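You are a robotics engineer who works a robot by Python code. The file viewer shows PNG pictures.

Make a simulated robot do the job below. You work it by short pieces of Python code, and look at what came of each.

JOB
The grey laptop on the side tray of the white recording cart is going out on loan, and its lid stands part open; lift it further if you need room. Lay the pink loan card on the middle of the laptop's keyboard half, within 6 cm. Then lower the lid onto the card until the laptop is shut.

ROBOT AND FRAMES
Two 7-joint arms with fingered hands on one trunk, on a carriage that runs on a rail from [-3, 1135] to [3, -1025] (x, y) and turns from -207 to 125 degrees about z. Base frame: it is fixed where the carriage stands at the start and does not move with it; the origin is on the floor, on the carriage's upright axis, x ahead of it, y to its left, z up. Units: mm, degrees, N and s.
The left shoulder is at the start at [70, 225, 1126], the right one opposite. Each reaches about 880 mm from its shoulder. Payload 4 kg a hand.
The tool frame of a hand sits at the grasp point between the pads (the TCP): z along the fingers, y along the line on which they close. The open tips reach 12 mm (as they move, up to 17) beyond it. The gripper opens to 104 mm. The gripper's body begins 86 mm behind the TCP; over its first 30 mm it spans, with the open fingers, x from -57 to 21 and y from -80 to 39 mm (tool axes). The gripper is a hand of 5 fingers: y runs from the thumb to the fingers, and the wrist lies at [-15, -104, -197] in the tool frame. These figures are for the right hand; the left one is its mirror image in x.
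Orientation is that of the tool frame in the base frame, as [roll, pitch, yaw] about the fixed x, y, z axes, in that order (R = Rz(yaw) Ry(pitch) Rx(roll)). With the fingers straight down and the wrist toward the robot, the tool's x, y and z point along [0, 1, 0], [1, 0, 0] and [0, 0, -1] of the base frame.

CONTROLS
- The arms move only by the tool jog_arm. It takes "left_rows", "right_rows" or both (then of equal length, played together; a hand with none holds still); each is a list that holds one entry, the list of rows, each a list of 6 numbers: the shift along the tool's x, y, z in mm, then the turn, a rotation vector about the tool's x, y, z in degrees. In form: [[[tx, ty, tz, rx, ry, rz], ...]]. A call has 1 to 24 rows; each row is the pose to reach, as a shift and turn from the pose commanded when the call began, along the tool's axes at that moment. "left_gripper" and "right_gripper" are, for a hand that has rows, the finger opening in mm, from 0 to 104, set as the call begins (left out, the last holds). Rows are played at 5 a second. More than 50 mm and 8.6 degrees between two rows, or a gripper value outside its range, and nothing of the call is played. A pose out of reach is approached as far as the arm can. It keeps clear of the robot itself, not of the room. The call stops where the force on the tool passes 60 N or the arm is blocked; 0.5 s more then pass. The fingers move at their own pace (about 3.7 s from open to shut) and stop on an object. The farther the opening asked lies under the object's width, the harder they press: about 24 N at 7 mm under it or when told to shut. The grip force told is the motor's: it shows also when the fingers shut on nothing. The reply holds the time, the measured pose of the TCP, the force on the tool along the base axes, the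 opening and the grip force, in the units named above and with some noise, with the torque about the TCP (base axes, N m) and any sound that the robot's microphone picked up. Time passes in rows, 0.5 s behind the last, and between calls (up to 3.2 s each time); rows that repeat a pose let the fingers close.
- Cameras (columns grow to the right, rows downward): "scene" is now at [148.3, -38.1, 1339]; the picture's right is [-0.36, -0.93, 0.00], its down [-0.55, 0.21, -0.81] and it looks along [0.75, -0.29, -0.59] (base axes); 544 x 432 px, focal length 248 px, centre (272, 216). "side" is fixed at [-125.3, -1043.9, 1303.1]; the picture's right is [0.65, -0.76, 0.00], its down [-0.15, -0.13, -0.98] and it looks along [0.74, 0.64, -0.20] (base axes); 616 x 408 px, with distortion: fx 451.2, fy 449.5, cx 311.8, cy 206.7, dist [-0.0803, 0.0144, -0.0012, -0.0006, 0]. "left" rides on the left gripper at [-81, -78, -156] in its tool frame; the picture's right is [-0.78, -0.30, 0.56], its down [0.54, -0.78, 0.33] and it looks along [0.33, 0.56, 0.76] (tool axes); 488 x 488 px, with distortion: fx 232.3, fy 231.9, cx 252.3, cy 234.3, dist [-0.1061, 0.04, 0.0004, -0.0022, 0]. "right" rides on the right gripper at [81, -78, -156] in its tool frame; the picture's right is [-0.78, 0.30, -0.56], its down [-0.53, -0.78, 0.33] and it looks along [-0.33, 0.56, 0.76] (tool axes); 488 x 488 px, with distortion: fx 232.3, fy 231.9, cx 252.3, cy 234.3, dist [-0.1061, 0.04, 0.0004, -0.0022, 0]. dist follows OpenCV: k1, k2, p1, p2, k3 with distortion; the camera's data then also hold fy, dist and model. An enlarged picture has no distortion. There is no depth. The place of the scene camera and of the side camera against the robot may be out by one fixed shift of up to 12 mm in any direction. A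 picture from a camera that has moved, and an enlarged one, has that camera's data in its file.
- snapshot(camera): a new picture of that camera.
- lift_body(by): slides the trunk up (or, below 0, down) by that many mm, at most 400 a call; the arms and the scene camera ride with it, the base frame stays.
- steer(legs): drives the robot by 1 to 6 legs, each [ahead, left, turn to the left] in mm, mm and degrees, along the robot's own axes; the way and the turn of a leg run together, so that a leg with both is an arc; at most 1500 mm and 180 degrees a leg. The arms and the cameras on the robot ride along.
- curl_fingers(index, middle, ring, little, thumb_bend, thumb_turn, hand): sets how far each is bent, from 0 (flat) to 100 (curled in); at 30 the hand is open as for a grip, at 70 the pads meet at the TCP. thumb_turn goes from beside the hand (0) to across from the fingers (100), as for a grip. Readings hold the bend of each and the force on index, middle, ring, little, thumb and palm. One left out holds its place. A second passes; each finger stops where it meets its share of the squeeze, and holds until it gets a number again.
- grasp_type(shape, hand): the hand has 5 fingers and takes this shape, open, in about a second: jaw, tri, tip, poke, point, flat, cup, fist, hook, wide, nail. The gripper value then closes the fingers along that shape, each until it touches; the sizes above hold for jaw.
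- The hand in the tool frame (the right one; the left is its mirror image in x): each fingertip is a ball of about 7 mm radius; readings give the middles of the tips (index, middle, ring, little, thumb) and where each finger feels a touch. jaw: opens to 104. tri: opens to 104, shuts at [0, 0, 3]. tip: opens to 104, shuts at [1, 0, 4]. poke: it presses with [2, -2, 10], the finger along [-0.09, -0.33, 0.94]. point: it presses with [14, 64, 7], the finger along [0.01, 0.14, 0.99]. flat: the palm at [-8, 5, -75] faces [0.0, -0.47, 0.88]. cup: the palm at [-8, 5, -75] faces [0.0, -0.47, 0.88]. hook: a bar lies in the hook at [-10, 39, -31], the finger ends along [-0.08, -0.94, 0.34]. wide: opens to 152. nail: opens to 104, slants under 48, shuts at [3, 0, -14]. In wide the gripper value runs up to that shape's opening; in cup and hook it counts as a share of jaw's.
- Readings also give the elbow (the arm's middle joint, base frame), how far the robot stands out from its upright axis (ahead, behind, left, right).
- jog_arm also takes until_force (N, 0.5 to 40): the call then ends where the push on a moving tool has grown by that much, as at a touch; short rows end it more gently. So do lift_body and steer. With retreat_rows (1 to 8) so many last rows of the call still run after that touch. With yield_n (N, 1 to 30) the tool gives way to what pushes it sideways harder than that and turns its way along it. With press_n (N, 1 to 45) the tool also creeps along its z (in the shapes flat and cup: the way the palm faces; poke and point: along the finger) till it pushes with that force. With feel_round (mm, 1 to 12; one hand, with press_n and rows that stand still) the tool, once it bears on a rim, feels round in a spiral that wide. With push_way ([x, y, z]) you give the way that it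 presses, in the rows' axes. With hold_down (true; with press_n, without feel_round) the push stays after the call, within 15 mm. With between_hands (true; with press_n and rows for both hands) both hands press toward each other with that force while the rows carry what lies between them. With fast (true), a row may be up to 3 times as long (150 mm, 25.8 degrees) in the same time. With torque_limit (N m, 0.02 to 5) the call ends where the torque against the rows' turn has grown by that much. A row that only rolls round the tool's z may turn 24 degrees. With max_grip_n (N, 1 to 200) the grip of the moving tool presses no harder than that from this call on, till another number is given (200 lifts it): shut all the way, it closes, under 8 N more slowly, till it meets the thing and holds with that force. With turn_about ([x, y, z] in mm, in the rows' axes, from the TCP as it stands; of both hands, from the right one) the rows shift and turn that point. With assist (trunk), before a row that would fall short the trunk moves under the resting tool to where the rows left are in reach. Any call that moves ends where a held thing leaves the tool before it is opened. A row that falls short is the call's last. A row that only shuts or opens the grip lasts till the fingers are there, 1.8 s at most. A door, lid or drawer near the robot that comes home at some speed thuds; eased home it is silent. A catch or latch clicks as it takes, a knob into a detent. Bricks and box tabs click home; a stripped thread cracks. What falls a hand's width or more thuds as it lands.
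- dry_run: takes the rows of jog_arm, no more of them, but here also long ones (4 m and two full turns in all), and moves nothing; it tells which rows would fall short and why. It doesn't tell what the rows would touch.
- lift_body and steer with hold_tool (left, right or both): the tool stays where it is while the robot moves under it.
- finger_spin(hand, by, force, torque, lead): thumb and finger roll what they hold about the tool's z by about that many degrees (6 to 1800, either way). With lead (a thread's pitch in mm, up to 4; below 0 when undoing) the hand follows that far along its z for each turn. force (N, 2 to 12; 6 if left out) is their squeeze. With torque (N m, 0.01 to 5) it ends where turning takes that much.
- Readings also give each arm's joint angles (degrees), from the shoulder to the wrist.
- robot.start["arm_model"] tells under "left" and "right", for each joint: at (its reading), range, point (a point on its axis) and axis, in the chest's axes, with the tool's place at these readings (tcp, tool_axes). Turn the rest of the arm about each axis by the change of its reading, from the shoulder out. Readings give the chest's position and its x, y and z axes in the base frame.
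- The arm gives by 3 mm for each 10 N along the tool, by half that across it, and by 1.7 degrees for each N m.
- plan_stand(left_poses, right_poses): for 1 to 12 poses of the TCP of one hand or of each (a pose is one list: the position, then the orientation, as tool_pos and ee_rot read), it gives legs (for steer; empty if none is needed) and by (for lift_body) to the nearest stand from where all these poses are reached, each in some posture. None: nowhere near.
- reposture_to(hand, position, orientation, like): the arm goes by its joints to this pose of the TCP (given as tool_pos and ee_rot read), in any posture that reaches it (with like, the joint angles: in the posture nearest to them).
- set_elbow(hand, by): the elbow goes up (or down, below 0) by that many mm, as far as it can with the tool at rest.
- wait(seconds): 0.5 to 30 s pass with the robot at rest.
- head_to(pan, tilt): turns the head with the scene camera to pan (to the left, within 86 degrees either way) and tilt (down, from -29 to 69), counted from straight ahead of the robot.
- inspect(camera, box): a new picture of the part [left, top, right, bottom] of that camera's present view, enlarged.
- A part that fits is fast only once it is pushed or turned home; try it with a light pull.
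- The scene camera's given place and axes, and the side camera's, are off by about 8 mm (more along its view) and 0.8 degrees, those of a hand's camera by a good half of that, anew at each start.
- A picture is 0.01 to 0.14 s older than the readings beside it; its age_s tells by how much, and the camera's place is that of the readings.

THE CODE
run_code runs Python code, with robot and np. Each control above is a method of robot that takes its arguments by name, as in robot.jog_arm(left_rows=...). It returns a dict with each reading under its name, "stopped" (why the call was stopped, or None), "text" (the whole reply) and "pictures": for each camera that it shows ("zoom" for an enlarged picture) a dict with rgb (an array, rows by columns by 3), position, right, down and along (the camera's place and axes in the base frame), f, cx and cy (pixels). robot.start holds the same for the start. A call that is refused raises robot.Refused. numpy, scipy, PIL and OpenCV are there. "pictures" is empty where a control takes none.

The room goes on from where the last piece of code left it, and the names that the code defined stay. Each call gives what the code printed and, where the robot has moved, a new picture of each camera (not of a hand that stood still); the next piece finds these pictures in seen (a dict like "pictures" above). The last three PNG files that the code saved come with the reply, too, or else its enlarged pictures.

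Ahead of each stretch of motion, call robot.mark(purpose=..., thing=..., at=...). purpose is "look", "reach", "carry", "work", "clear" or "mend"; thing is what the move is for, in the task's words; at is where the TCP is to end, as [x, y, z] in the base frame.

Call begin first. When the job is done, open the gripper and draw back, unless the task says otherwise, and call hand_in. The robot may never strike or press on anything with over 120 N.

Request:
begin()

```text
The code runs in /workdir/runs/start0.
t: 0.0
left_tool_pos: [450.7, -26.9, 1229.2]
left_ee_rot: [180.0, 0.1, 90.0]
left_ft_force: [-0.7, -0.2, 0.8]
left_ft_torque: [-0.02, 0.02, 0.03]
left_opening: 103.4
left_grip_force: 0.0
left_shape: jaw
left_bend: [30.0, 30.0, 30.0, 30.0, 30.0, 97.0]
left_finger forces: [0.1, 0.1, 0.0, 0.1, 0.0, 0.1]
left_fingertips: [[-5.9, 57.7, 3.1], [10.7, 59.0, 4.0], [28.0, 60.2, 0.3], [43.5, 57.5, -18.4], [0.2, -58.6, 1.9]]
left_joint angles: [126.4, 14.8, -76.9, 96.0, 90.8, -102.9, 81.3]
left_elbow: [335.6, 291.5, 1326.2]
right_tool_pos: [314.2, -418.5, 1260.5]
right_ee_rot: [-179.9, 0.0, 90.0]
right_ft_force: [0.2, -0.3, 0.5]
right_ft_torque: [0.02, -0.01, 0.03]
right_opening: 103.8
right_grip_force: 0.1
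right_shape: jaw
right_bend: [30.0, 30.0, 30.0, 30.0, 30.0, 97.0]
right_finger forces: [0.0, 0.1, 0.0, 0.0, 0.1, 0.0]
right_fingertips: [[6.5, 57.5, 3.9], [-11.5, 58.0, 3.7], [-27.9, 58.6, -0.7], [-42.9, 56.9, -18.7], [-0.1, -59.4, 1.7]]
right_joint angles: [43.1, 122.0, 2.3, 109.0, 122.9, -87.8, 17.3]
right_elbow: [-38.2, -514.1, 1271.4]
trunk travel left (down, up): [-621.0, 319.0]
robot x, y, heading: [2.5, -1.5, -0.0]
stands out: [527.0, 228.0, 1355.0, 1246.0]
chest position: [-0.2, -0.2, 1125.8]
chest axes: [[1.0, 0.0, 0.0], [0.0, 1.0, 0.0], [0.0, 0.0, 1.0]]
head pan, tilt: [-21.2, 36.4]
at 0 s; pictures: scene, right, left, side
```

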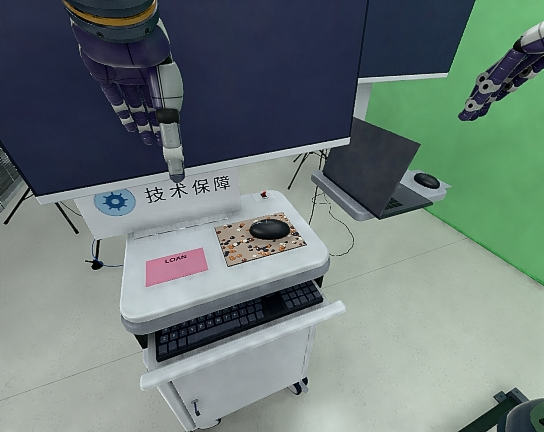

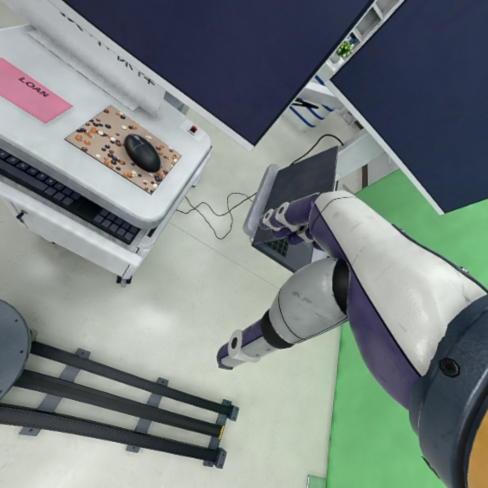

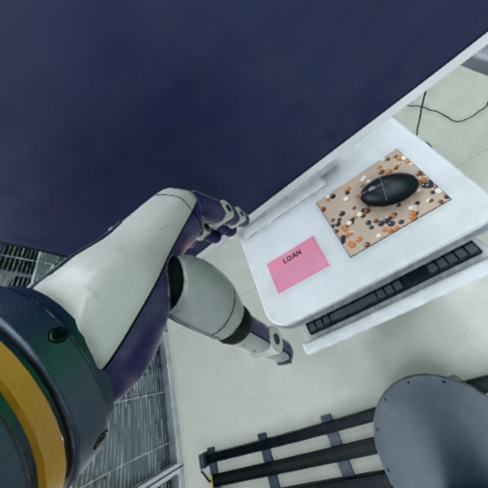

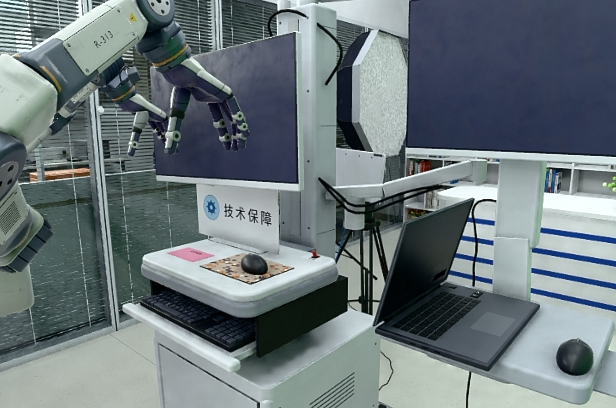

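```python
from PIL import Image
import cv2, json
for k,v in robot.start.items():
    if k not in('pictures','text'): print(k,v)
for k,p in robot.start['pictures'].items():
    print(k,{a:b for a,b in p.items() if a!='rgb'})
z1=robot.inspect(camera='scene',box=[120,220,230,310])
z2=robot.inspect(camera='side',box=[360,180,616,400])
z3=robot.inspect(camera='scene',box=[300,100,460,230])
print({a:b for a,b in z1['pictures']['zoom'].items() if a!='rgb'}, z1['pictures']['zoom']['rgb'].shape)
```

```text
stopped None
t 0.0
left_tool_pos [450.7, -26.9, 1229.2]
left_ee_rot [180.0, 0.1, 90.0]
left_ft_force [-0.7, -0.2, 0.8]
left_ft_torque [-0.02, 0.02, 0.03]
left_opening 103.4
left_grip_force 0.0
left_shape jaw
left_bend [30.0, 30.0, 30.0, 30.0, 30.0, 97.0]
left_finger forces [0.1, 0.1, 0.0, 0.1, 0.0, 0.1]
left_fingertips [[-5.9, 57.7, 3.1], [10.7, 59.0, 4.0], [28.0, 60.2, 0.3], [43.5, 57.5, -18.4], [0.2, -58.6, 1.9]]
left_joint angles [126.4, 14.8, -76.9, 96.0, 90.8, -102.9, 81.3]
left_elbow [335.6, 291.5, 1326.2]
right_tool_pos [314.2, -418.5, 1260.5]
right_ee_rot [-179.9, 0.0, 90.0]
right_ft_force [0.2, -0.3, 0.5]
right_ft_torque [0.02, -0.01, 0.03]
right_opening 103.8
right_grip_force 0.1
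right_shape jaw
right_bend [30.0, 30.0, 30.0, 30.0, 30.0, 97.0]
right_finger forces [0.0, 0.1, 0.0, 0.0, 0.1, 0.0]
right_fingertips [[6.5, 57.5, 3.9], [-11.5, 58.0, 3.7], [-27.9, 58.6, -0.7], [-42.9, 56.9, -18.7], [-0.1, -59.4, 1.7]]
right_joint angles [43.1, 122.0, 2.3, 109.0, 122.9, -87.8, 17.3]
right_elbow [-38.2, -514.1, 1271.4]
trunk travel left (down, up) [-621.0, 319.0]
robot x, y, heading [2.5, -1.5, -0.0]
stands out [527.0, 228.0, 1355.0, 1246.0]
chest position [-0.2, -0.2, 1125.8]
chest axes [[1.0, 0.0, 0.0], [0.0, 1.0, 0.0], [0.0, 0.0, 1.0]]
head pan, tilt [-21.2, 36.4]
arm_model {'left': {'at': [126.44, 14.77, -76.92, 95.98, 90.82, -102.92, 81.34], 'range': [[-66.0, 170.0], [-23.0, 147.0], [-147.0, 147.0], [2.0, 144.0], [-164.0, 164.0], [-115.0, 115.0], [-172.0, 172.0]], 'point': [[70.0, 155.0, 0.0], [70.0, 225.0, 0.0], [149.3, 251.0, 58.6], [335.7, 292.8, 201.9], [349.7, 197.3, 241.4], [346.2, -12.3, 299.7], [379.3, -12.3, 255.8]], 'axis': [[0.0, -1.0, 0.0], [-0.5941, 0.0, 0.8044], [-0.7778, -0.2549, -0.5744], [0.625, -0.2188, -0.7493], [0.016, 0.9633, -0.2679], [-0.7892, -0.1523, -0.5949], [-0.6019, 0.0, 0.7986]], 'slides': [False, False, False, False, False, False, False], 'tcp': [450.7, -27.4, 102.5], 'tool_axes': [[-0.0014, 1.0, -0.001], [1.0, 0.0014, 0.0001], [0.0001, -0.001, -1.0]]}, 'right': {'at': [43.06, 121.98, 2.35, 108.98, 122.95, -87.77, 17.26], 'range': [[-66.0, 170.0], [-23.0, 147.0], [-147.0, 147.0], [2.0, 144.0], [-164.0, 164.0], [-115.0, 115.0], [-172.0, 172.0]], 'point': [[70.0, -155.0, 0.0], [70.0, -225.0, 0.0], [33.1, -311.5, 39.5], [-38.8, -513.0, 145.7], [39.3, -498.5, 213.3], [210.3, -434.0, 331.5], [243.4, -434.0, 287.6]], 'axis': [[0.0, -1.0, 0.0], [-0.7306, 0.0, -0.6828], [-0.3616, -0.8483, 0.3869], [-0.6086, 0.5291, 0.5913], [0.7855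, 0.2964, 0.5433], [0.2368, -0.955, 0.1786], [0.6019, -0.0001, -0.7986]], 'slides': [False, False, False, False, False, False, False], 'tcp': [314.7, -419.1, 134.2], 'tool_axes': [[0.0001, 1.0, 0.0], [1.0, -0.0001, 0.0001], [0.0001, 0.0, -1.0]]}}
scene {'position': array([ 148.3,  -38.1, 1339. ]), 'right': array([-0.3614, -0.9324,  0.    ]), 'down': array([-0.5532,  0.2144, -0.805 ]), 'along': array([ 0.7505, -0.291 , -0.5933]), 'f': 247.8, 'cx': 272.0, 'cy': 216.0, 'age_s': 0.039}
right {'position': array([ 236.6, -336.8, 1415.4]), 'right': array([ 0.2949, -0.7766,  0.5568]), 'down': array([-0.777 , -0.5341, -0.3333]), 'along': array([ 0.5561, -0.3343, -0.7609]), 'f': 232.3, 'cx': 252.3, 'cy': 234.3, 'fy': 231.9, 'dist': array([-0.1061,  0.04  ,  0.0004, -0.0022,  0.    ]), 'model': 'radial', 'age_s': 0.033}
left {'position': array([ 372.6, -108.7, 1383. ]), 'right': array([-0.2947, -0.7768, -0.5566]), 'down': array([-0.7771,  0.5337, -0.3336]), 'along': array([ 0.5562,  0.3342, -0.761 ]), 'f': 232.3, 'cx': 252.3, 'cy': 234.3, 'fy': 231.9, 'dist': array([-0.1061,  0.04  ,  0.0004, -0.0022,  0.    ]), 'model': 'radial', 'age_s': 0.032}
side {'position': array([ -125.3, -1043.9,  1303.1]), 'right': array([ 0.6528, -0.7576,  0.    ]), 'down': array([-0.1481, -0.1276, -0.9807]), 'along': array([ 0.7429,  0.6402, -0.1955]), 'f': 451.2, 'cx': 311.8, 'cy': 206.7, 'fy': 449.5, 'dist': array([-0.0803,  0.0144, -0.0012, -0.0006,  0.    ]), 'model': 'radial', 'age_s': 0.079}
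{'position': array([ 148.3,  -38.1, 1339. ]), 'right': array([-0.3614, -0.9324,  0.    ]), 'down': array([-0.5532,  0.2144, -0.805 ]), 'along': array([ 0.7505, -0.291 , -0.5933]), 'f': 1189.3, 'cx': 737.6, 'cy': -19.2, 'age_s': 0.039} (432, 544, 3)
at 0 s; pictures: 002_zoom.png, 003_zoom.png, 004_zoom.png
```

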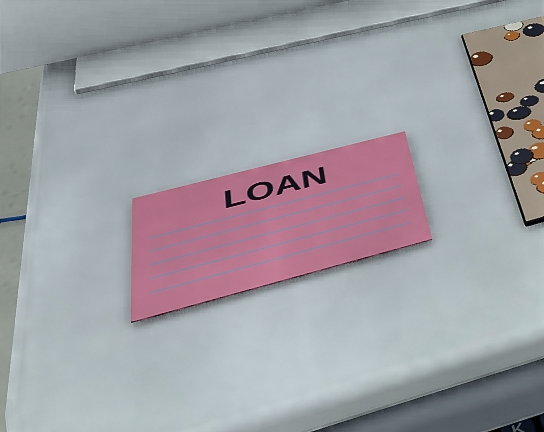

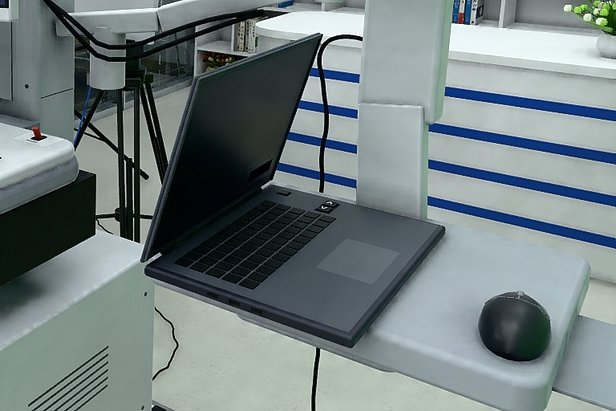

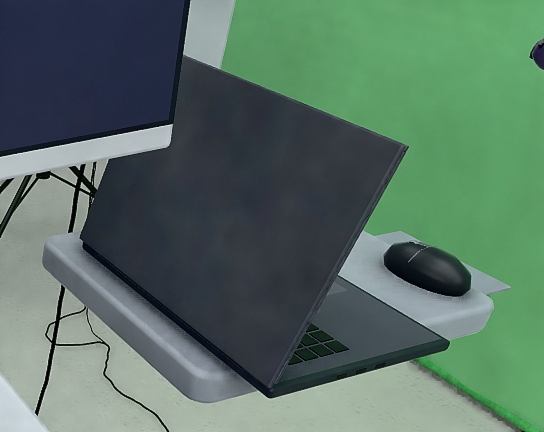

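```python
from scipy.spatial.transform import Rotation as Rot
np.set_printoptions(precision=1,suppress=True,linewidth=150)
def ray(p,u,v):
    fx=p['f'];fy=p.get('fy',fx)
    if p.get('dist') is not None:
        K=np.array([[fx,0,p['cx']],[0,fy,p['cy']],[0,0,1.]])
        x,y=cv2.undistortPoints(np.array([[[u,v]]],float),K,np.array(p['dist'],float))[0,0]
    else: x=(u-p['cx'])/fx;y=(v-p['cy'])/fy
    d=np.array(p['right'])*x+np.array(p['down'])*y+np.array(p['along'])
    return np.array(p['position'],float),d/np.linalg.norm(d)
def proj(p,P):
    d=np.array(P,float)-p['position'];z=d@p['along'];x=d@p['right']/z;y=d@p['down']/z
    if p.get('dist') is not None:
        k1,k2,p1,p2,k3=p['dist'];r2=x*x+y*y;s=1+k1*r2+k2*r2*r2+k3*r2**3
        x,y=x*s+2*p1*x*y+p2*(r2+2*x*x),y*s+p1*(r2+2*y*y)+2*p2*x*y
    return np.array([p['cx']+p['f']*x,p['cy']+p.get('fy',p['f'])*y])
def tri(*obs):
    A=np.zeros((3,3));b=np.zeros(3);R=[ray(*o) for o in obs]
    for o,d in R:
        M=np.eye(3)-np.outer(d,d);A+=M;b+=M@o
    P=np.linalg.solve(A,b)
    return P,np.array([np.linalg.norm(np.cross(P-o,d)) for o,d in R])
def onz(p,u,v,z):
    o,d=ray(p,u,v);return o+d*(z-o[2])/d[2]
def Z(cam,box): return robot.inspect(camera=cam,box=box)['pictures']['zoom']
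sc_card=z1['pictures']['zoom'];sd_lap=z2['pictures']['zoom'];sc_lap=z3['pictures']['zoom']
l_card=Z('left',[235,200,365,330])
sd_card=Z('side',[135,225,265,310])
r_card=Z('right',[0,20,140,160])
```

```text
at 0 s; pictures: 005_zoom.png, 006_zoom.png, 007_zoom.png
```

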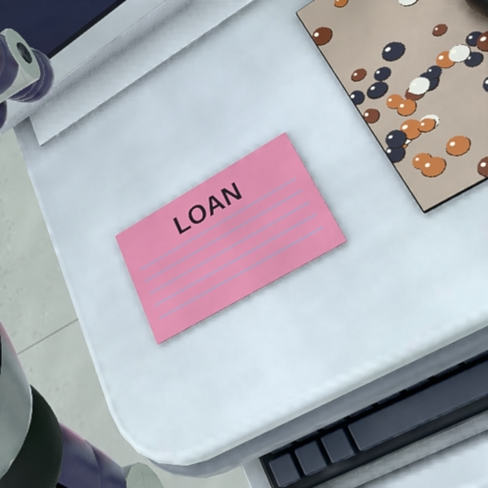

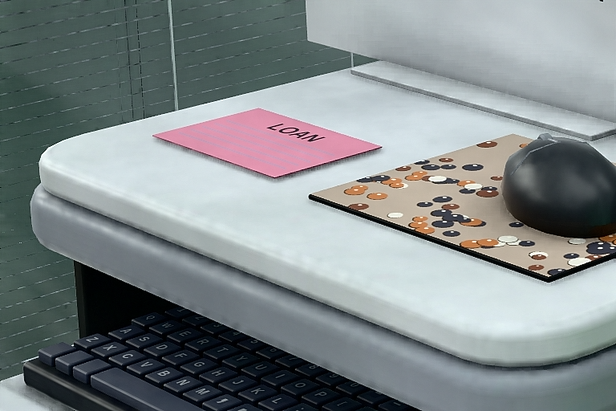

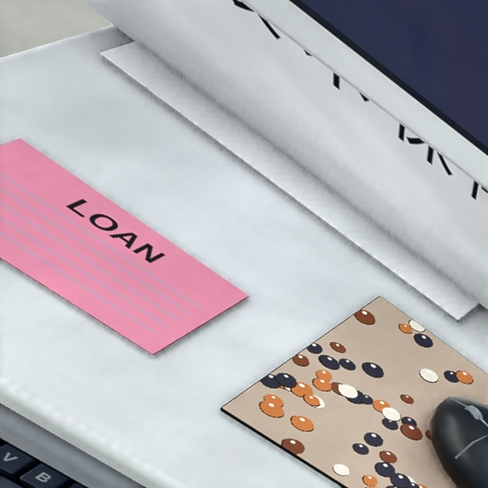

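```python
C={}
C['FL']=tri((sc_card,133,198),(l_card,116.5,236),(sd_card,260,108),(r_card,19,139))
C['FR']=tri((sc_card,404.5,131),(l_card,285,132),(sd_card,382,147),(r_card,248,296))
C['NR']=tri((sc_card,431.5,239),(l_card,346,240),(sd_card,274,177),(r_card,154,353))
C['NL']=tri((sc_card,131.5,322),(l_card,159,344),(sd_card,153,135))
for k,v in C.items():print(k,v)
print('pad NL',tri((sc_card,526,224),(l_card,424,211),(sd_card,309,195),(r_card,221,407)))
print('pad FL',tri((sc_card,462,34),(l_card,297,12),(sd_card,513,134),(r_card,380,296)))
L={}
L['lid top near']=tri((sc_lap,406,146),(sd_lap,195,79))
L['lid top far']=tri((sc_lap,183,56),(sd_lap,320,34))
L['base front near']=tri((sc_lap,450,341),(sd_lap,353,336))
L['base back near']=tri((sc_lap,272,390),(sd_lap,146,267))
for k,v in L.items():print(k,v)
r_lap=Z('right',[225,125,385,285])
sc_cart=Z('scene',[100,160,360,400])
sd_mon=Z('side',[300,0,616,260])
```

```text
FL (array([614.2,  87.5, 920.7]), array([3.3, 1.5, 4.9, 6.9]))
FR (array([615.2, -40. , 920. ]), array([3. , 2.2, 3.7, 5.4]))
NR (array([538.2, -40.6, 920.7]), array([2.9, 2. , 3.6, 4.6]))
NL (array([539.5,  85.9, 919.8]), array([2.6, 3.1, 1.9]))
pad NL (array([531.7, -83.3, 920.8]), array([2.8, 2.5, 3.7, 4.8]))
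pad FL (array([682.9, -82.5, 920.4]), array([2.6, 3.2, 3.2, 4.9]))
lid top near (array([ 607.1, -639.1, 1104.6]), array([2.5, 2.5]))
lid top far (array([ 915.5, -651. , 1105.2]), array([9.6, 9.6]))
base front near (array([ 616.2, -817.7,  871.5]), array([3.5, 3.5]))
base back near (array([ 610.9, -583.4,  872. ]), array([1.2, 1.2]))
at 0 s; pictures: 008_zoom.png, 009_zoom.png, 010_zoom.png
```

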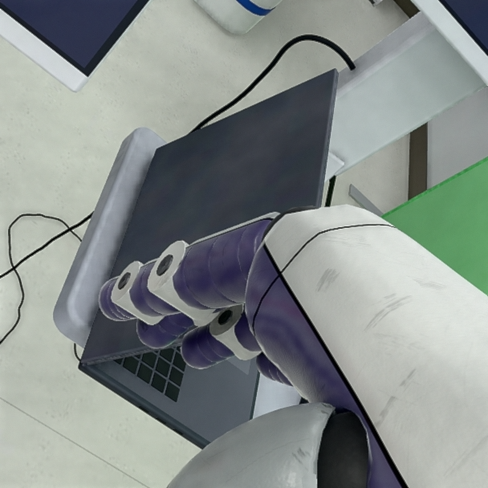

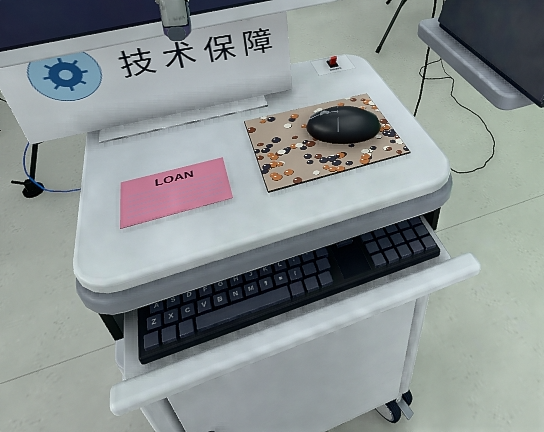

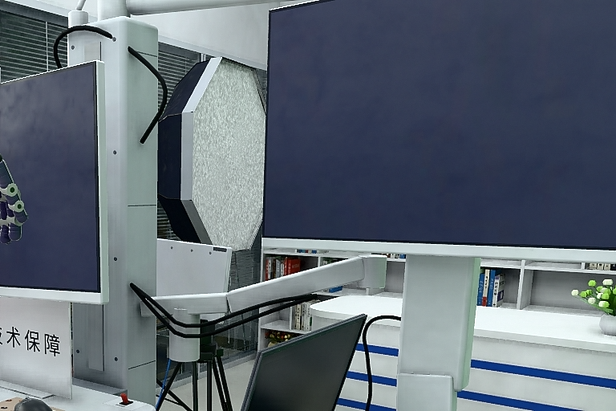

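```python
P0=robot.start['pictures']
a=Z('scene',[110,290,200,400]); sc_a=a
l_b=Z('left',[240,270,340,370])
sd_b=Z('side',[110,240,260,380])
print('front edge',[onz(l_card,*p,920) for p in [(200,459),(300,413),(400,366),(480,328)]])
print('left edge',[onz(l_card,*p,920) for p in [(20,150),(60,275),(105,410)]])
print('front edge sc',[onz(sc_cart,*p,920) for p in [(120,286),(250,246),(420,190)]])
print('left edge sc',[onz(sc_cart,*p,920) for p in [(86,150),(75,260)]])
print('mon BR',tri((P0['scene'],349.5,143.5),(P0['right'],251,150),(P0['side'],300,191)))
print('mon BL',tri((P0['scene'],40,204),(P0['side'],156,180)))
print('mon2 BL',tri((P0['right'],325,82),(P0['side'],405,155)))
print('mon2 BR',tri((P0['right'],441,215),(P0['scene'],447,77)))
print('bar R',tri((P0['scene'],344,305),(P0['right'],128,277),(P0['side'],235,366)))
print('bar L',tri((P0['scene'],141,385),(P0['left'],305,349),(P0['side'],124,306)))
```

```text
front edge [array([467. ,  88.2, 920. ]), array([466. ,  24.3, 920. ]), array([465.5, -34.2, 920. ]), array([465.3, -77.5, 920. ])]
left edge [array([716.5, 133.9, 920. ]), array([610.8, 135.3, 920. ]), array([516.2, 135.4, 920. ])]
front edge sc [array([466.9,  85.6, 920. ]), array([466.4, -46.5, 920. ]), array([ 471.1, -260. ,  920. ])]
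left edge sc [array([702. , 133.6, 920. ]), array([516.5, 131. , 920. ])]
mon BR (array([ 590. , -393.3, 1144.1]), array([2.6, 1.6, 1.1]))
mon BL (array([ 583. ,  185.6, 1120.5]), array([2.3, 2.3]))
mon2 BL (array([ 922.3, -463.4, 1211.5]), array([4.8, 4.8]))
mon2 BR (array([ 1035.2, -1211.3,  1186.5]), array([4.2, 4.2]))
bar R (array([ 408.4, -346.1,  782.7]), array([20.3, 33.3, 17.2]))
bar L (array([423.8, 133.3, 777.7]), array([1.7, 0.6, 2.3]))
at 0 s; pictures: 011_zoom.png, 012_zoom.png, 013_zoom.png
```

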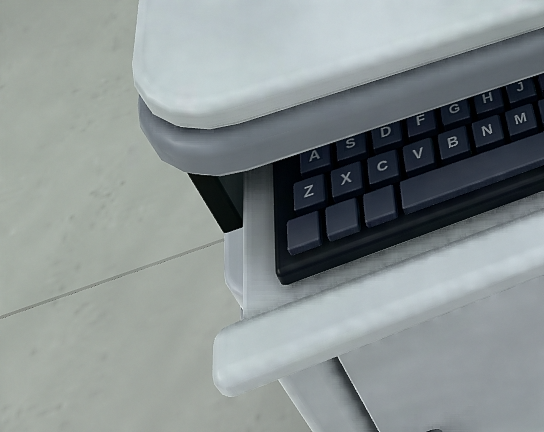

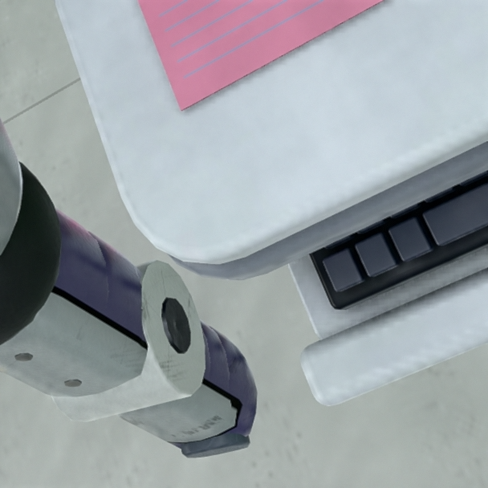

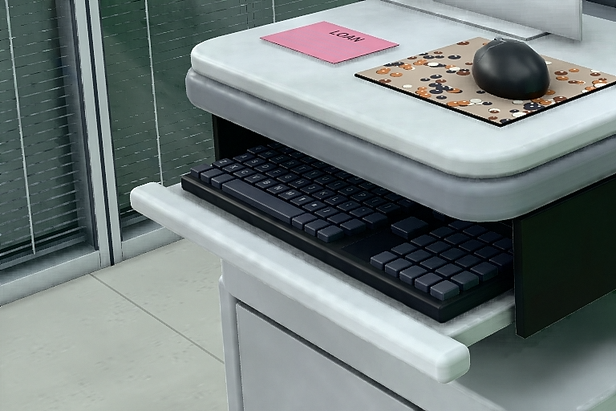

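```python
sd_hand=Z('side',[130,30,280,170])
sd_c2=Z('side',[160,235,222,275])
sc_hand=Z('scene',[60,30,230,195])
```

```text
at 0 s; pictures: 014_zoom.png, 015_zoom.png, 016_zoom.png
```

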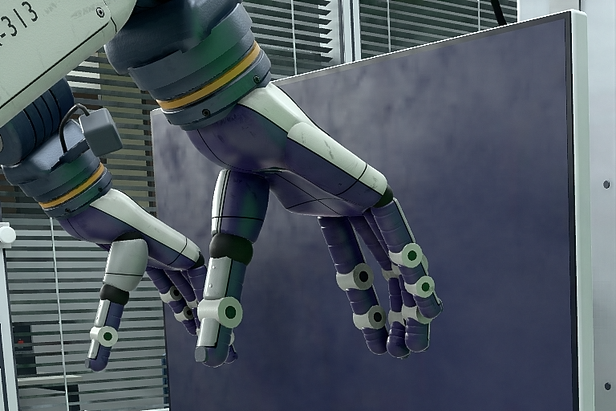

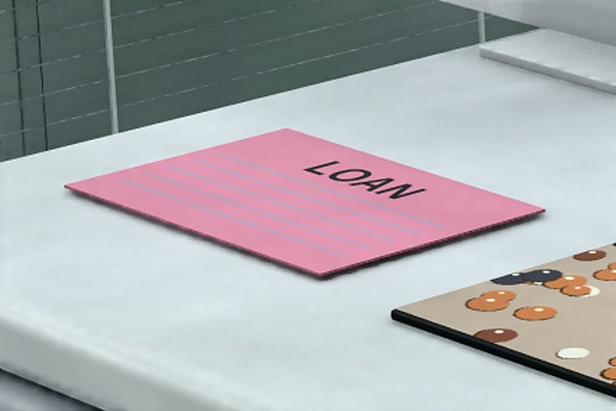

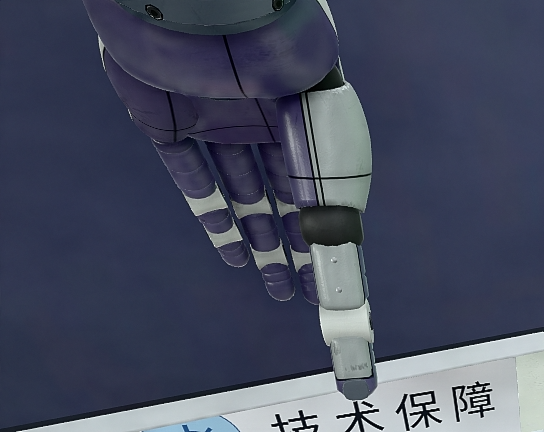

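```python
S=robot.start
def Rm(e): return Rot.from_euler('xyz',e,degrees=True).as_matrix()
Rr=Rm(S['right_ee_rot']);Tr=np.array(S['right_tool_pos'])
def on_toolx(p,u,v,x):
    o,d=ray(p,u,v);o=Rr.T@(o-Tr);d=Rr.T@d
    return o+d*(x-o[0])/d[0]
for t in S['right_fingertips']: print(t,proj(sd_hand,Tr+Rr@np.array(t)))
for n,(u,v,x) in dict(itip=(377,343,6),iDIP=(370,316,8),iPIP=(354,276,10),iMCP=(333,215,12),ttip=(211,355,0),tIP=(220,312,0),tMCP=(233,247,0),tbase=(240,175,0)).items():
    print(n,on_toolx(sd_hand,u,v,x))
AM=S['arm_model']
def fk(hand,q,chest=np.array(S['chest position']),axes=np.eye(3)):
    m=AM[hand];R=np.eye(3);t=np.zeros(3);pts=[]
    for i in range(7):
        p=np.array(m['point'][i]);a=np.array(m['axis'][i]);a=a/np.linalg.norm(a)
        pts.append(R@p+t)
        Ri=Rot.from_rotvec(a*np.radians(q[i]-m['at'][i])).as_matrix()
        t=t+R@(p-Ri@p);R=R@Ri
    A=np.array(axes).T
    return A@(R@np.array(m['tcp'])+t)+chest,A@R@np.array(m['tool_axes']).T,[A@p+chest for p in pts]
print(fk('left',S['left_joint angles']))
def Rhand(yaw,phi):
    # fingers point along heading yaw, tilted phi from straight down
    h=np.array([np.cos(np.radians(yaw)),np.sin(np.radians(yaw)),0]);u=np.array([0,0,1.])
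    s,c=np.sin(np.radians(phi)),np.cos(np.radians(phi))
    z=h*s-u*c;y=h*c+u*s
    return np.column_stack([np.cross(y,z),y,z])
def rows_of(T0,R0,poses):
    return [[float(x) for x in np.r_[R0.T@(np.array(T)-T0),Rot.from_matrix(R0.T@R).as_rotvec(degrees=True)]] for T,R in poses]
T0=np.array(S['left_tool_pos']);R0=Rm(S['left_ee_rot'])
r=robot.dry_run(left_rows=[rows_of(T0,R0,[([470,90,1080],Rhand(-60,25)),([572,85,930],Rhand(-90,30)),([572,85,900],Rhand(-90,30)),([572,175,900],Rhand(-90,30)),([572,155,920],Rhand(-90,70)),([572,155,980],Rhand(-90,60)),([430,100,1050],Rhand(-30,45))])])
print(r['text'])
sc_left=Z('scene',[0,150,200,400])
l_left=Z('left',[150,200,350,400])
```

```text
[6.5, 57.5, 3.9] [364.7 337.5]
[-11.5, 58.0, 3.7] [384.3 338.3]
[-27.9, 58.6, -0.7] [402.5 331.9]
[-42.9, 56.9, -18.7] [416.  301.8]
[-0.1, -59.4, 1.7] [199.1 343.3]
itip [ 6.  66.3  7.6]
iDIP [ 8.  63.2 -8.9]
iPIP [ 10.   53.8 -33. ]
iMCP [ 12.   41.6 -68.7]
ttip [  0.  -52.6   8.4]
tIP [  0.  -45.6 -14.6]
tMCP [  0.  -35.2 -49.4]
tbase [  0.  -28.3 -87.8]
(array([ 450.6,  -27.5, 1228.2]), array([[-0.,  1., -0.],
       [ 1.,  0., -0.],
       [-0., -0., -1.]]), [array([  69.8,  154.8, 1125.8]), array([  69.8,  224.8, 1125.8]), array([ 149.1,  250.9, 1184.3]), array([ 335.6,  292.8, 1327.5]), array([ 349.6,  197.3, 1367. ]), array([ 346.1,  -12.3, 1425.4]), array([ 379.2,  -12.3, 1381.5])])
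left hand would fall short: row 7 (row 7: joint 4, 5 at its end (1 is at the shoulder); short by 34.0 mm and 12.0 degrees; the last pose is in reach with the trunk moved by 150.0 mm; with assist the robot looks for a place from which the rows are in reach)
left fingertips at the last pose, as now bent (base frame): [[464.0, 73.0, 1088.0], [474.0, 87.0, 1088.0], [481.0, 103.0, 1091.0], [475.0, 123.0, 1103.0], [395.0, 120.0, 1006.0]]
at 0 s; pictures: scene, side, 018_zoom.png, 019_zoom.png
```

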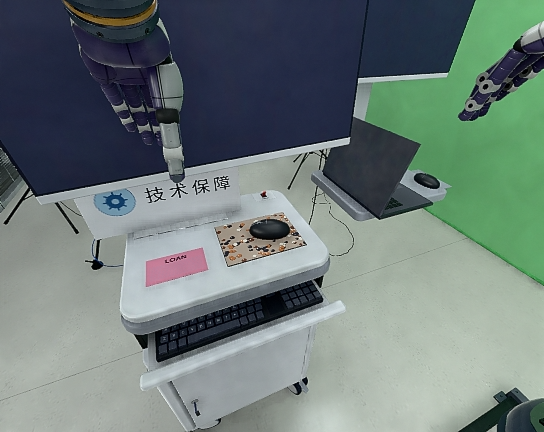

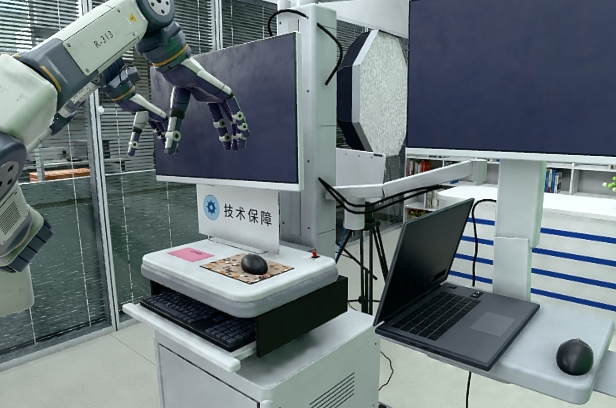

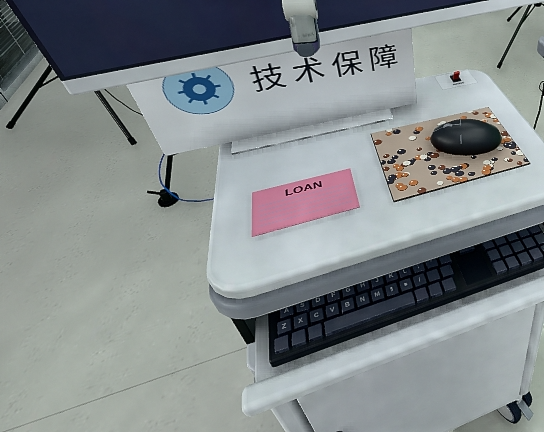

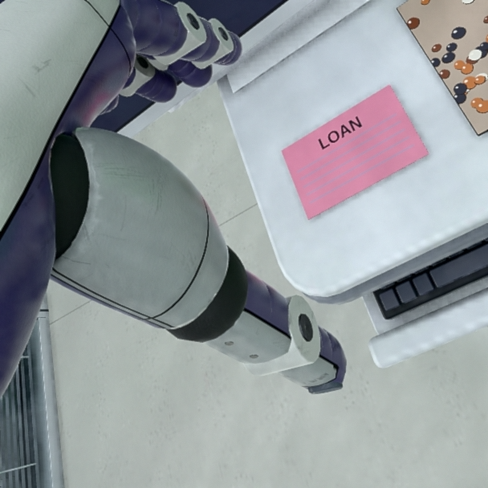

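```python
from scipy.spatial.transform import Slerp
def ik(hand,q,T,R,chest,axes=np.eye(3),it=30):
    q=np.array(q,float);rg=np.array(AM[hand]['range'])
    for _ in range(it):
        p,Rc,_p=fk(hand,q,chest,axes)
        e=np.r_[np.array(T)-p,300*Rot.from_matrix(R@Rc.T).as_rotvec()]
        if np.linalg.norm(e)<.3:break
        J=np.zeros((6,7))
        for i in range(7):
            d=q.copy();d[i]+=.1;p2,R2,_p=fk(hand,d,chest,axes)
            J[:,i]=np.r_[p2-p,300*Rot.from_matrix(R2@Rc.T).as_rotvec()]/.1
        dq=J.T@np.linalg.solve(J@J.T+.01*np.eye(6),e)
        lock=((q+dq)<rg[:,0]+2)|((q+dq)>rg[:,1]-2)
        if lock.any():
            J[:,lock]=0;dq=J.T@np.linalg.solve(J@J.T+.05*np.eye(6),e)
        q=np.clip(q+dq*min(1,8/max(1e-6,abs(dq).max())),rg[:,0]+2,rg[:,1]-2)
    return q,np.linalg.norm(e)
def lin(a,b,n):
    s=Slerp([0,1],Rot.from_matrix([a[1],b[1]]))
    return [(np.array(a[0],float)*(1-t)+np.array(b[0],float)*t,s(t).as_matrix()) for t in np.arange(1,n+1)/n]
def simpath(hand,q,start,keys,chest,axes=np.eye(3)):
    a=start
    for k in keys:
        for T,R in lin(a,k,5): q,e=ik(hand,q,T,R,chest,axes)
        pts=fk(hand,q,chest,axes)[2]
        print(np.array(k[0]),'q',q,'e %.1f'%e,'elbow',pts[3],'wrist',pts[5]);a=k
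    return q
ch=np.array(S['chest position'])
keys=[([470,90,1080],Rhand(-60,25)),([572,85,930],Rhand(-90,30)),([572,85,900],Rhand(-90,30)),([572,175,900],Rhand(-90,30)),([572,155,920],Rhand(-90,70)),([572,155,980],Rhand(-90,60)),([500,80,1060],Rhand(-50,45))]
q=simpath('left',S['left_joint angles'],(T0,R0),keys,ch)
for Y in (-650,-800):
    print(Y)
    o=np.array([0,Y,0])
    simpath('left',q,(keys[-1][0]+o,keys[-1][1]),[([600,-690,1020],Rhand(-10,45)),([750,-703,950],Rhand(0,45)),([560,-680,1080],Rhand(-30,45)),([680,-560,1120],Rhand(-60,45)),([720,-780,900],Rhand(-60,20))],ch+o)
```

```text
[ 470   90 1080] q [ 87.3  62.9 -69.1 125.7  95.  -43.8   5.5] e 0.0 elbow [ 241.4  518.9 1124.9] wrist [ 394.   251.7 1214.6]
[572  85 930] q [ 64.9  41.9 -63.3  81.8 130.1 -61.6 -68.9] e 0.0 elbow [ 313.3  438.7 1021.5] wrist [ 587.   274.1 1048.6]
[572  85 900] q [ 62.1  41.3 -63.6  80.3 129.9 -60.8 -72.3] e 0.0 elbow [ 310.2  435.5 1008.5] wrist [ 587.   274.1 1018.6]
[572 175 900] q [ 60.6  48.2 -60.4  75.5 134.7 -70.5 -79.5] e 0.0 elbow [ 283.3  466.6 1016.8] wrist [ 587.   364.1 1018.6]
[572 155 920] q [ 42.3  36.1 -39.9  61.2 158.2 -82.  -97.3] e 0.0 elbow [271.1 415.  927.7] wrist [587.  376.1 889.3]
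[572 155 980] q [ 49.1  42.9 -42.5  72.3 153.2 -74.1 -86.2] e 0.0 elbow [274.5 446.4 967.8] wrist [587.  378.  988.2]
[ 500   80 1060] q [ 67.3  65.8 -64.3 131.9  47.9 -22.3  38.2] e 0.0 elbow [ 216.9  527.4 1073.6] wrist [ 374.4  253.1 1125.6]
-650
[ 600 -690 1020] q [ 58.1  16.4 -64.6 115.  -10.4 -81.2  63.1] e 0.1 elbow [ 355.5 -346.3  958.1] wrist [ 392.4 -638.1 1085.6]
[ 750 -703  950] q [ 60.6   4.2 -65.8  75.4 -19.8 -63.9  73.6] e 0.1 elbow [ 370.4 -418.4  965.9] wrist [ 536.6 -687.9 1015.6]
[ 560 -680 1080] q [ 64.8  29.3 -59.1 124.8  14.4 -65.5  55.9] e 0.0 elbow [ 350.1 -273.8 1005.5] wrist [ 382.8 -560.3 1145.6]
[ 680 -560 1120] q [ 76.   41.6 -56.9  82.4 117.9 -38.5 -39.2] e 0.0 elbow [ 330.  -212.1 1072.5] wrist [ 586.4 -367.7 1185.6]
[ 720 -780  900] q [ 78.5   3.5 -80.4  47.7 100.2 -35.4 -29.7] e 0.0 elbow [ 404.2 -423.9 1061.5] wrist [ 650.2 -629.1 1049.6]
-800
[ 600 -690 1020] q [ 52.7  42.7 -55.4 126.9   0.5 -67.9  63.4] e 0.0 elbow [ 284.3 -356.7  976.8] wrist [ 392.5 -638.1 1085.6]
[ 750 -703  950] q [ 55.   24.9 -58.5  90.6 -13.2 -56.7  68.5] e 0.0 elbow [ 334.1 -447.4  953.3] wrist [ 536.7 -688.  1015.6]
[ 560 -680 1080] q [ 62.3  59.7 -54.  130.4  29.7 -43.7  54. ] e 0.2 elbow [ 239.5 -289.8 1050.2] wrist [ 382.7 -560.4 1145.6]
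[ 680 -560 1120] q [ 73.8  51.3 -50.5  71.2 133.5 -54.8 -56.8] e 0.0 elbow [ 289.2 -319.7 1075.5] wrist [ 586.4 -367.7 1185.6]
[ 720 -780  900] q [ 76.1  23.8 -77.1  61.5 107.2 -40.  -38.9] e 0.1 elbow [ 380.5 -455.8 1053.7] wrist [ 650.1 -629.1 1049.6]
at 0 s; pictures: none, as the robot has not moved
```

```python
def show(r,h='left'):
    print('stopped',r['stopped'],'t',r['t'])
    for k in r:
        if k.startswith(h+'_') or k in('robot x, y, heading','chest position') or 'sound' in k: print(' ',k,r[k])
robot.mark(purpose='reach',thing='pink loan card',at=[572,88,900])
r=robot.grasp_type(shape='tri',hand='left');show(r)
r=robot.curl_fingers(thumb_bend=10,hand='left');show(r)
```

```text
stopped None t 0.9
  left_tool_pos [450.6, -26.8, 1229.2]
  left_ee_rot [180.0, 0.1, 90.0]
  left_ft_force [0.6, 0.4, 0.4]
  left_ft_torque [-0.05, 0.0, 0.01]
  left_opening 102.2
  left_grip_force 0.1
  left_shape tri
  left_bend [31.0, 30.0, 92.0, 92.0, 30.0, 97.0]
  left_finger forces [0.1, 0.1, 0.0, 0.1, 0.0, 0.0]
  left_fingertips [[-8.2, 57.8, 3.4], [9.4, 59.7, 4.6], [24.6, -7.1, -49.7], [36.1, -9.2, -55.7], [0.2, -58.6, 1.9]]
  left_joint angles [126.5, 14.8, -76.9, 96.0, 90.8, -102.9, 81.4]
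  left_elbow [335.6, 291.5, 1326.2]
  robot x, y, heading [2.5, -1.5, -0.0]
  chest position [-0.2, -0.2, 1125.8]
stopped None t 1.9
  left_tool_pos [450.6, -26.9, 1229.2]
  left_ee_rot [180.0, 0.1, 90.0]
  left_ft_force [-0.2, 0.4, -0.1]
  left_mean force [0.07, 0.04, -0.01]
  left_ft_torque [0.02, 0.02, -0.01]
  left_opening 119.1
  left_grip_force 0.0
  left_shape fingers
  left_bend [31.0, 30.0, 94.0, 95.0, 11.0, 97.0]
  left_finger forces [0.0, 0.0, 0.0, 0.1, 0.0, 0.0]
  left_fingertips [[-8.2, 57.8, 3.4], [9.4, 59.7, 4.6], [25.3, -6.6, -53.9], [36.6, -8.2, -59.7], [2.1, -75.3, -5.9]]
  left_joint angles [126.4, 14.8, -76.9, 96.0, 90.8, -102.9, 81.3]
  left_elbow [335.6, 291.5, 1326.2]
  robot x, y, heading [2.5, -1.5, -0.0]
  chest position [-0.2, -0.2, 1125.8]
at 2 s; pictures: scene, left, side
```

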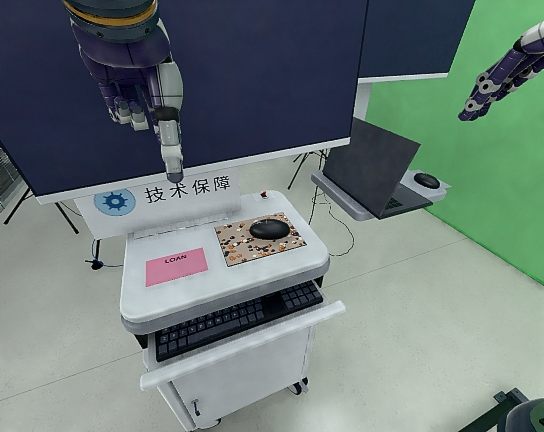

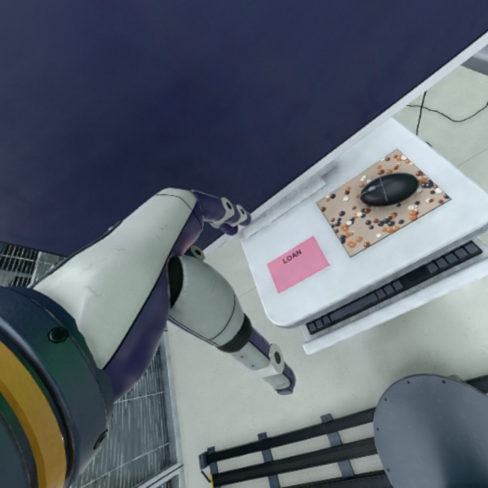

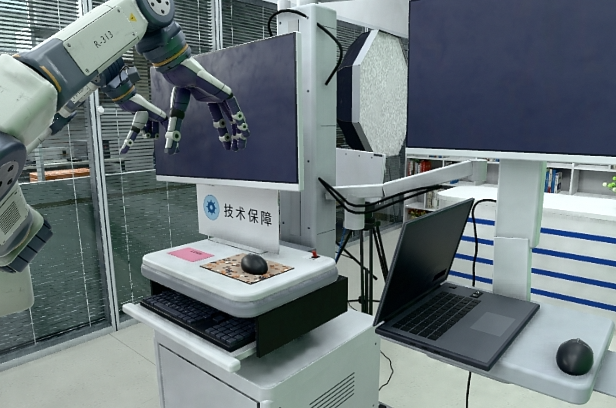

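```python
from math import comb
def ease(n):
    t=np.arange(1,n+1)/n;return t*t*(3-2*t)
def bez(P,t):
    P=np.array(P,float);n=len(P)-1
    return sum(comb(n,i)*t**i*(1-t)**(n-i)*P[i] for i in range(n+1))
# spheres of left hand in tool frame
HS=[([-8,58,3],8),([9,60,4],8),([-9,57,-14],11),([10,59,-14],11),([-10,48,-38],12),([10,50,-38],12),([-10,35,-74],16),([15,35,-74],16),([42,28,-78],16),([2,-75,-6],9),([2,-57,-23],11),([0,-42,-55],14),([0,-32,-90],22),([15,-10,-100],40),([15,-50,-130],45),([15,-104,-197],55),([-81,-78,-156],32),([27,15,-36],11),([27,-3,-38],10)]
BOX={'mon':([580,-398,1115],[660,192,1520]),'top':([460,-330,862],[800,139,921]),'sign':([712,-160,921],[770,215,1120]),'kb':([405,-335,740],[700,140,815])}
def clear(poses,HS=HS,BOX=BOX):
    out={}
    for n,(lo,hi) in BOX.items():
        best=(1e9,)
        for i,(T,R) in enumerate(poses):
            for j,(c,rad) in enumerate(HS):
                p=np.array(T)+R@np.array(c,float);d=np.linalg.norm(np.maximum(0,np.maximum(np.array(lo)-p,p-np.array(hi))))-rad
                if d<best[0]:best=(round(d,1),i,j)
        out[n]=best
    return out
def steps(T,R,poses):
    m=[0,0]
    for T2,R2 in poses:
        m=[max(m[0],np.linalg.norm(np.array(T2)-T)),max(m[1],np.degrees(Rot.from_matrix(R.T@R2).magnitude()))];T,R=np.array(T2),R2
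    return m
cur=(np.array(r['left_tool_pos']),Rm(r['left_ee_rot']))
def go(poses,**kw):
    global cur,last
    last=robot.jog_arm(left_rows=[rows_of(cur[0],cur[1],poses)],**kw)
    if last['stopped'] or 'press_n' in kw or 'yield_n' in kw: cur=(np.array(last['left_tool_pos']),Rm(last['left_ee_rot']))
    else: cur=(np.array(poses[-1][0],float),poses[-1][1])
    show(last);return last
path=[(bez([cur[0],[455,80,1080],[490,122,960],[576,106,932]],t),Rhand(-90*t,25*t)) for t in ease(18)]
cl=clear(path);print(cl,steps(*cur,path))
d=robot.dry_run(left_rows=[rows_of(*cur,path)]);print(d['text'])
if min(v[0] for v in cl.values())>8 and 'would fall short' not in d['text']:
    go(path)
```

```text
{'mon': (np.float64(32.4), 13, 14), 'top': (np.float64(18.4), 17, 10), 'sign': (np.float64(76.0), 17, 14), 'kb': (np.float64(88.8), 17, 9)} [np.float64(33.61203185582456), np.float64(7.751549557069113)]
every row is in reach
left fingertips at the last pose, as now bent (base frame): [[568.0, 52.0, 953.0], [585.0, 51.0, 952.0], [601.0, 135.0, 977.0], [613.0, 139.0, 982.0], [578.0, 176.0, 905.0]]
stopped None t 5.7
  left_tool_pos [576.9, 105.6, 929.9]
  left_ee_rot [155.1, 0.0, 0.2]
  left_ft_force [0.4, -0.2, 1.0]
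  left_ft_torque [0.02, 0.03, -0.01]
  left_opening 119.2
  left_grip_force 0.1
  left_shape fingers
  left_bend [31.0, 30.0, 94.0, 95.0, 11.0, 97.0]
  left_finger forces [0.1, 0.1, 0.0, 0.0, 0.1, 0.1]
  left_fingertips [[-8.2, 57.8, 3.4], [9.4, 59.7, 4.6], [25.3, -6.6, -53.9], [36.6, -8.2, -59.7], [2.1, -75.3, -5.9]]
  left_joint angles [71.8, 44.2, -71.4, 81.2, 131.7, -61.9, -68.6]
  left_elbow [314.8, 446.4, 1050.2]
  robot x, y, heading [2.5, -1.5, -0.0]
  chest position [0.0, -0.4, 1125.4]
at 6 s; pictures: scene, left, side
```

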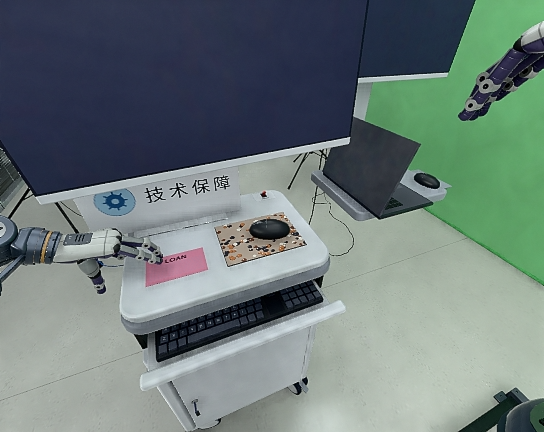

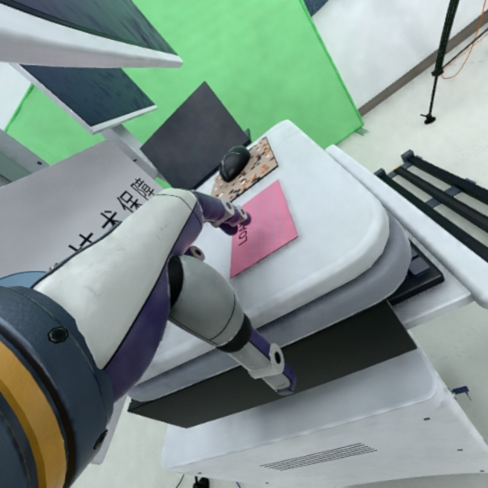

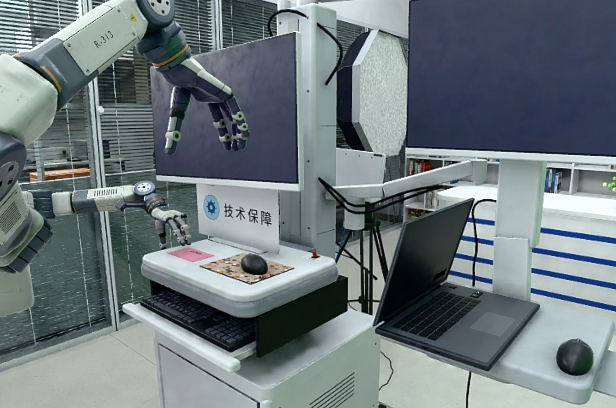

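```python
l2=Z('left',[200,150,420,370]); L2=seen['left']
sc2=Z('scene',[70,215,220,335])
sd2=Z('side',[130,195,240,290])
def tips(r,h='left'):
    return np.array(r[h+'_tool_pos'])+np.array(r[h+'_fingertips'])@Rm(r[h+'_ee_rot']).T
for t in tips(last): print(t,proj(l2,t),proj(sc2,t),proj(sd2,t))
for k,v in C.items(): print(k,proj(l2,v[0]))
```

```text
[568.9  51.7 951.2] [ 92.3 156.8] [324.2 173. ] [291.1 202.5]
[586.5  49.5 950.9] [ 64.4 175.3] [327.5 151.9] [315.5 198.1]
[602.1 134.4 976. ] [-39.3 298.2] [155.9 141.3] [263.4 138.3]
[613.4 138.3 980.6] [-77.6 316.4] [147.5 124.1] [273.9 128.3]
[578.8 176.4 903.5] [169.3 496.7] [117.7 275.8] [208.4 232.4]
FL [ 59.7 295.4]
FR [ 70.5 154.7]
NR [161.8  85.1]
NL [196.3 210.5]
at 6 s; pictures: 027_zoom.png, 028_zoom.png, 029_zoom.png
```

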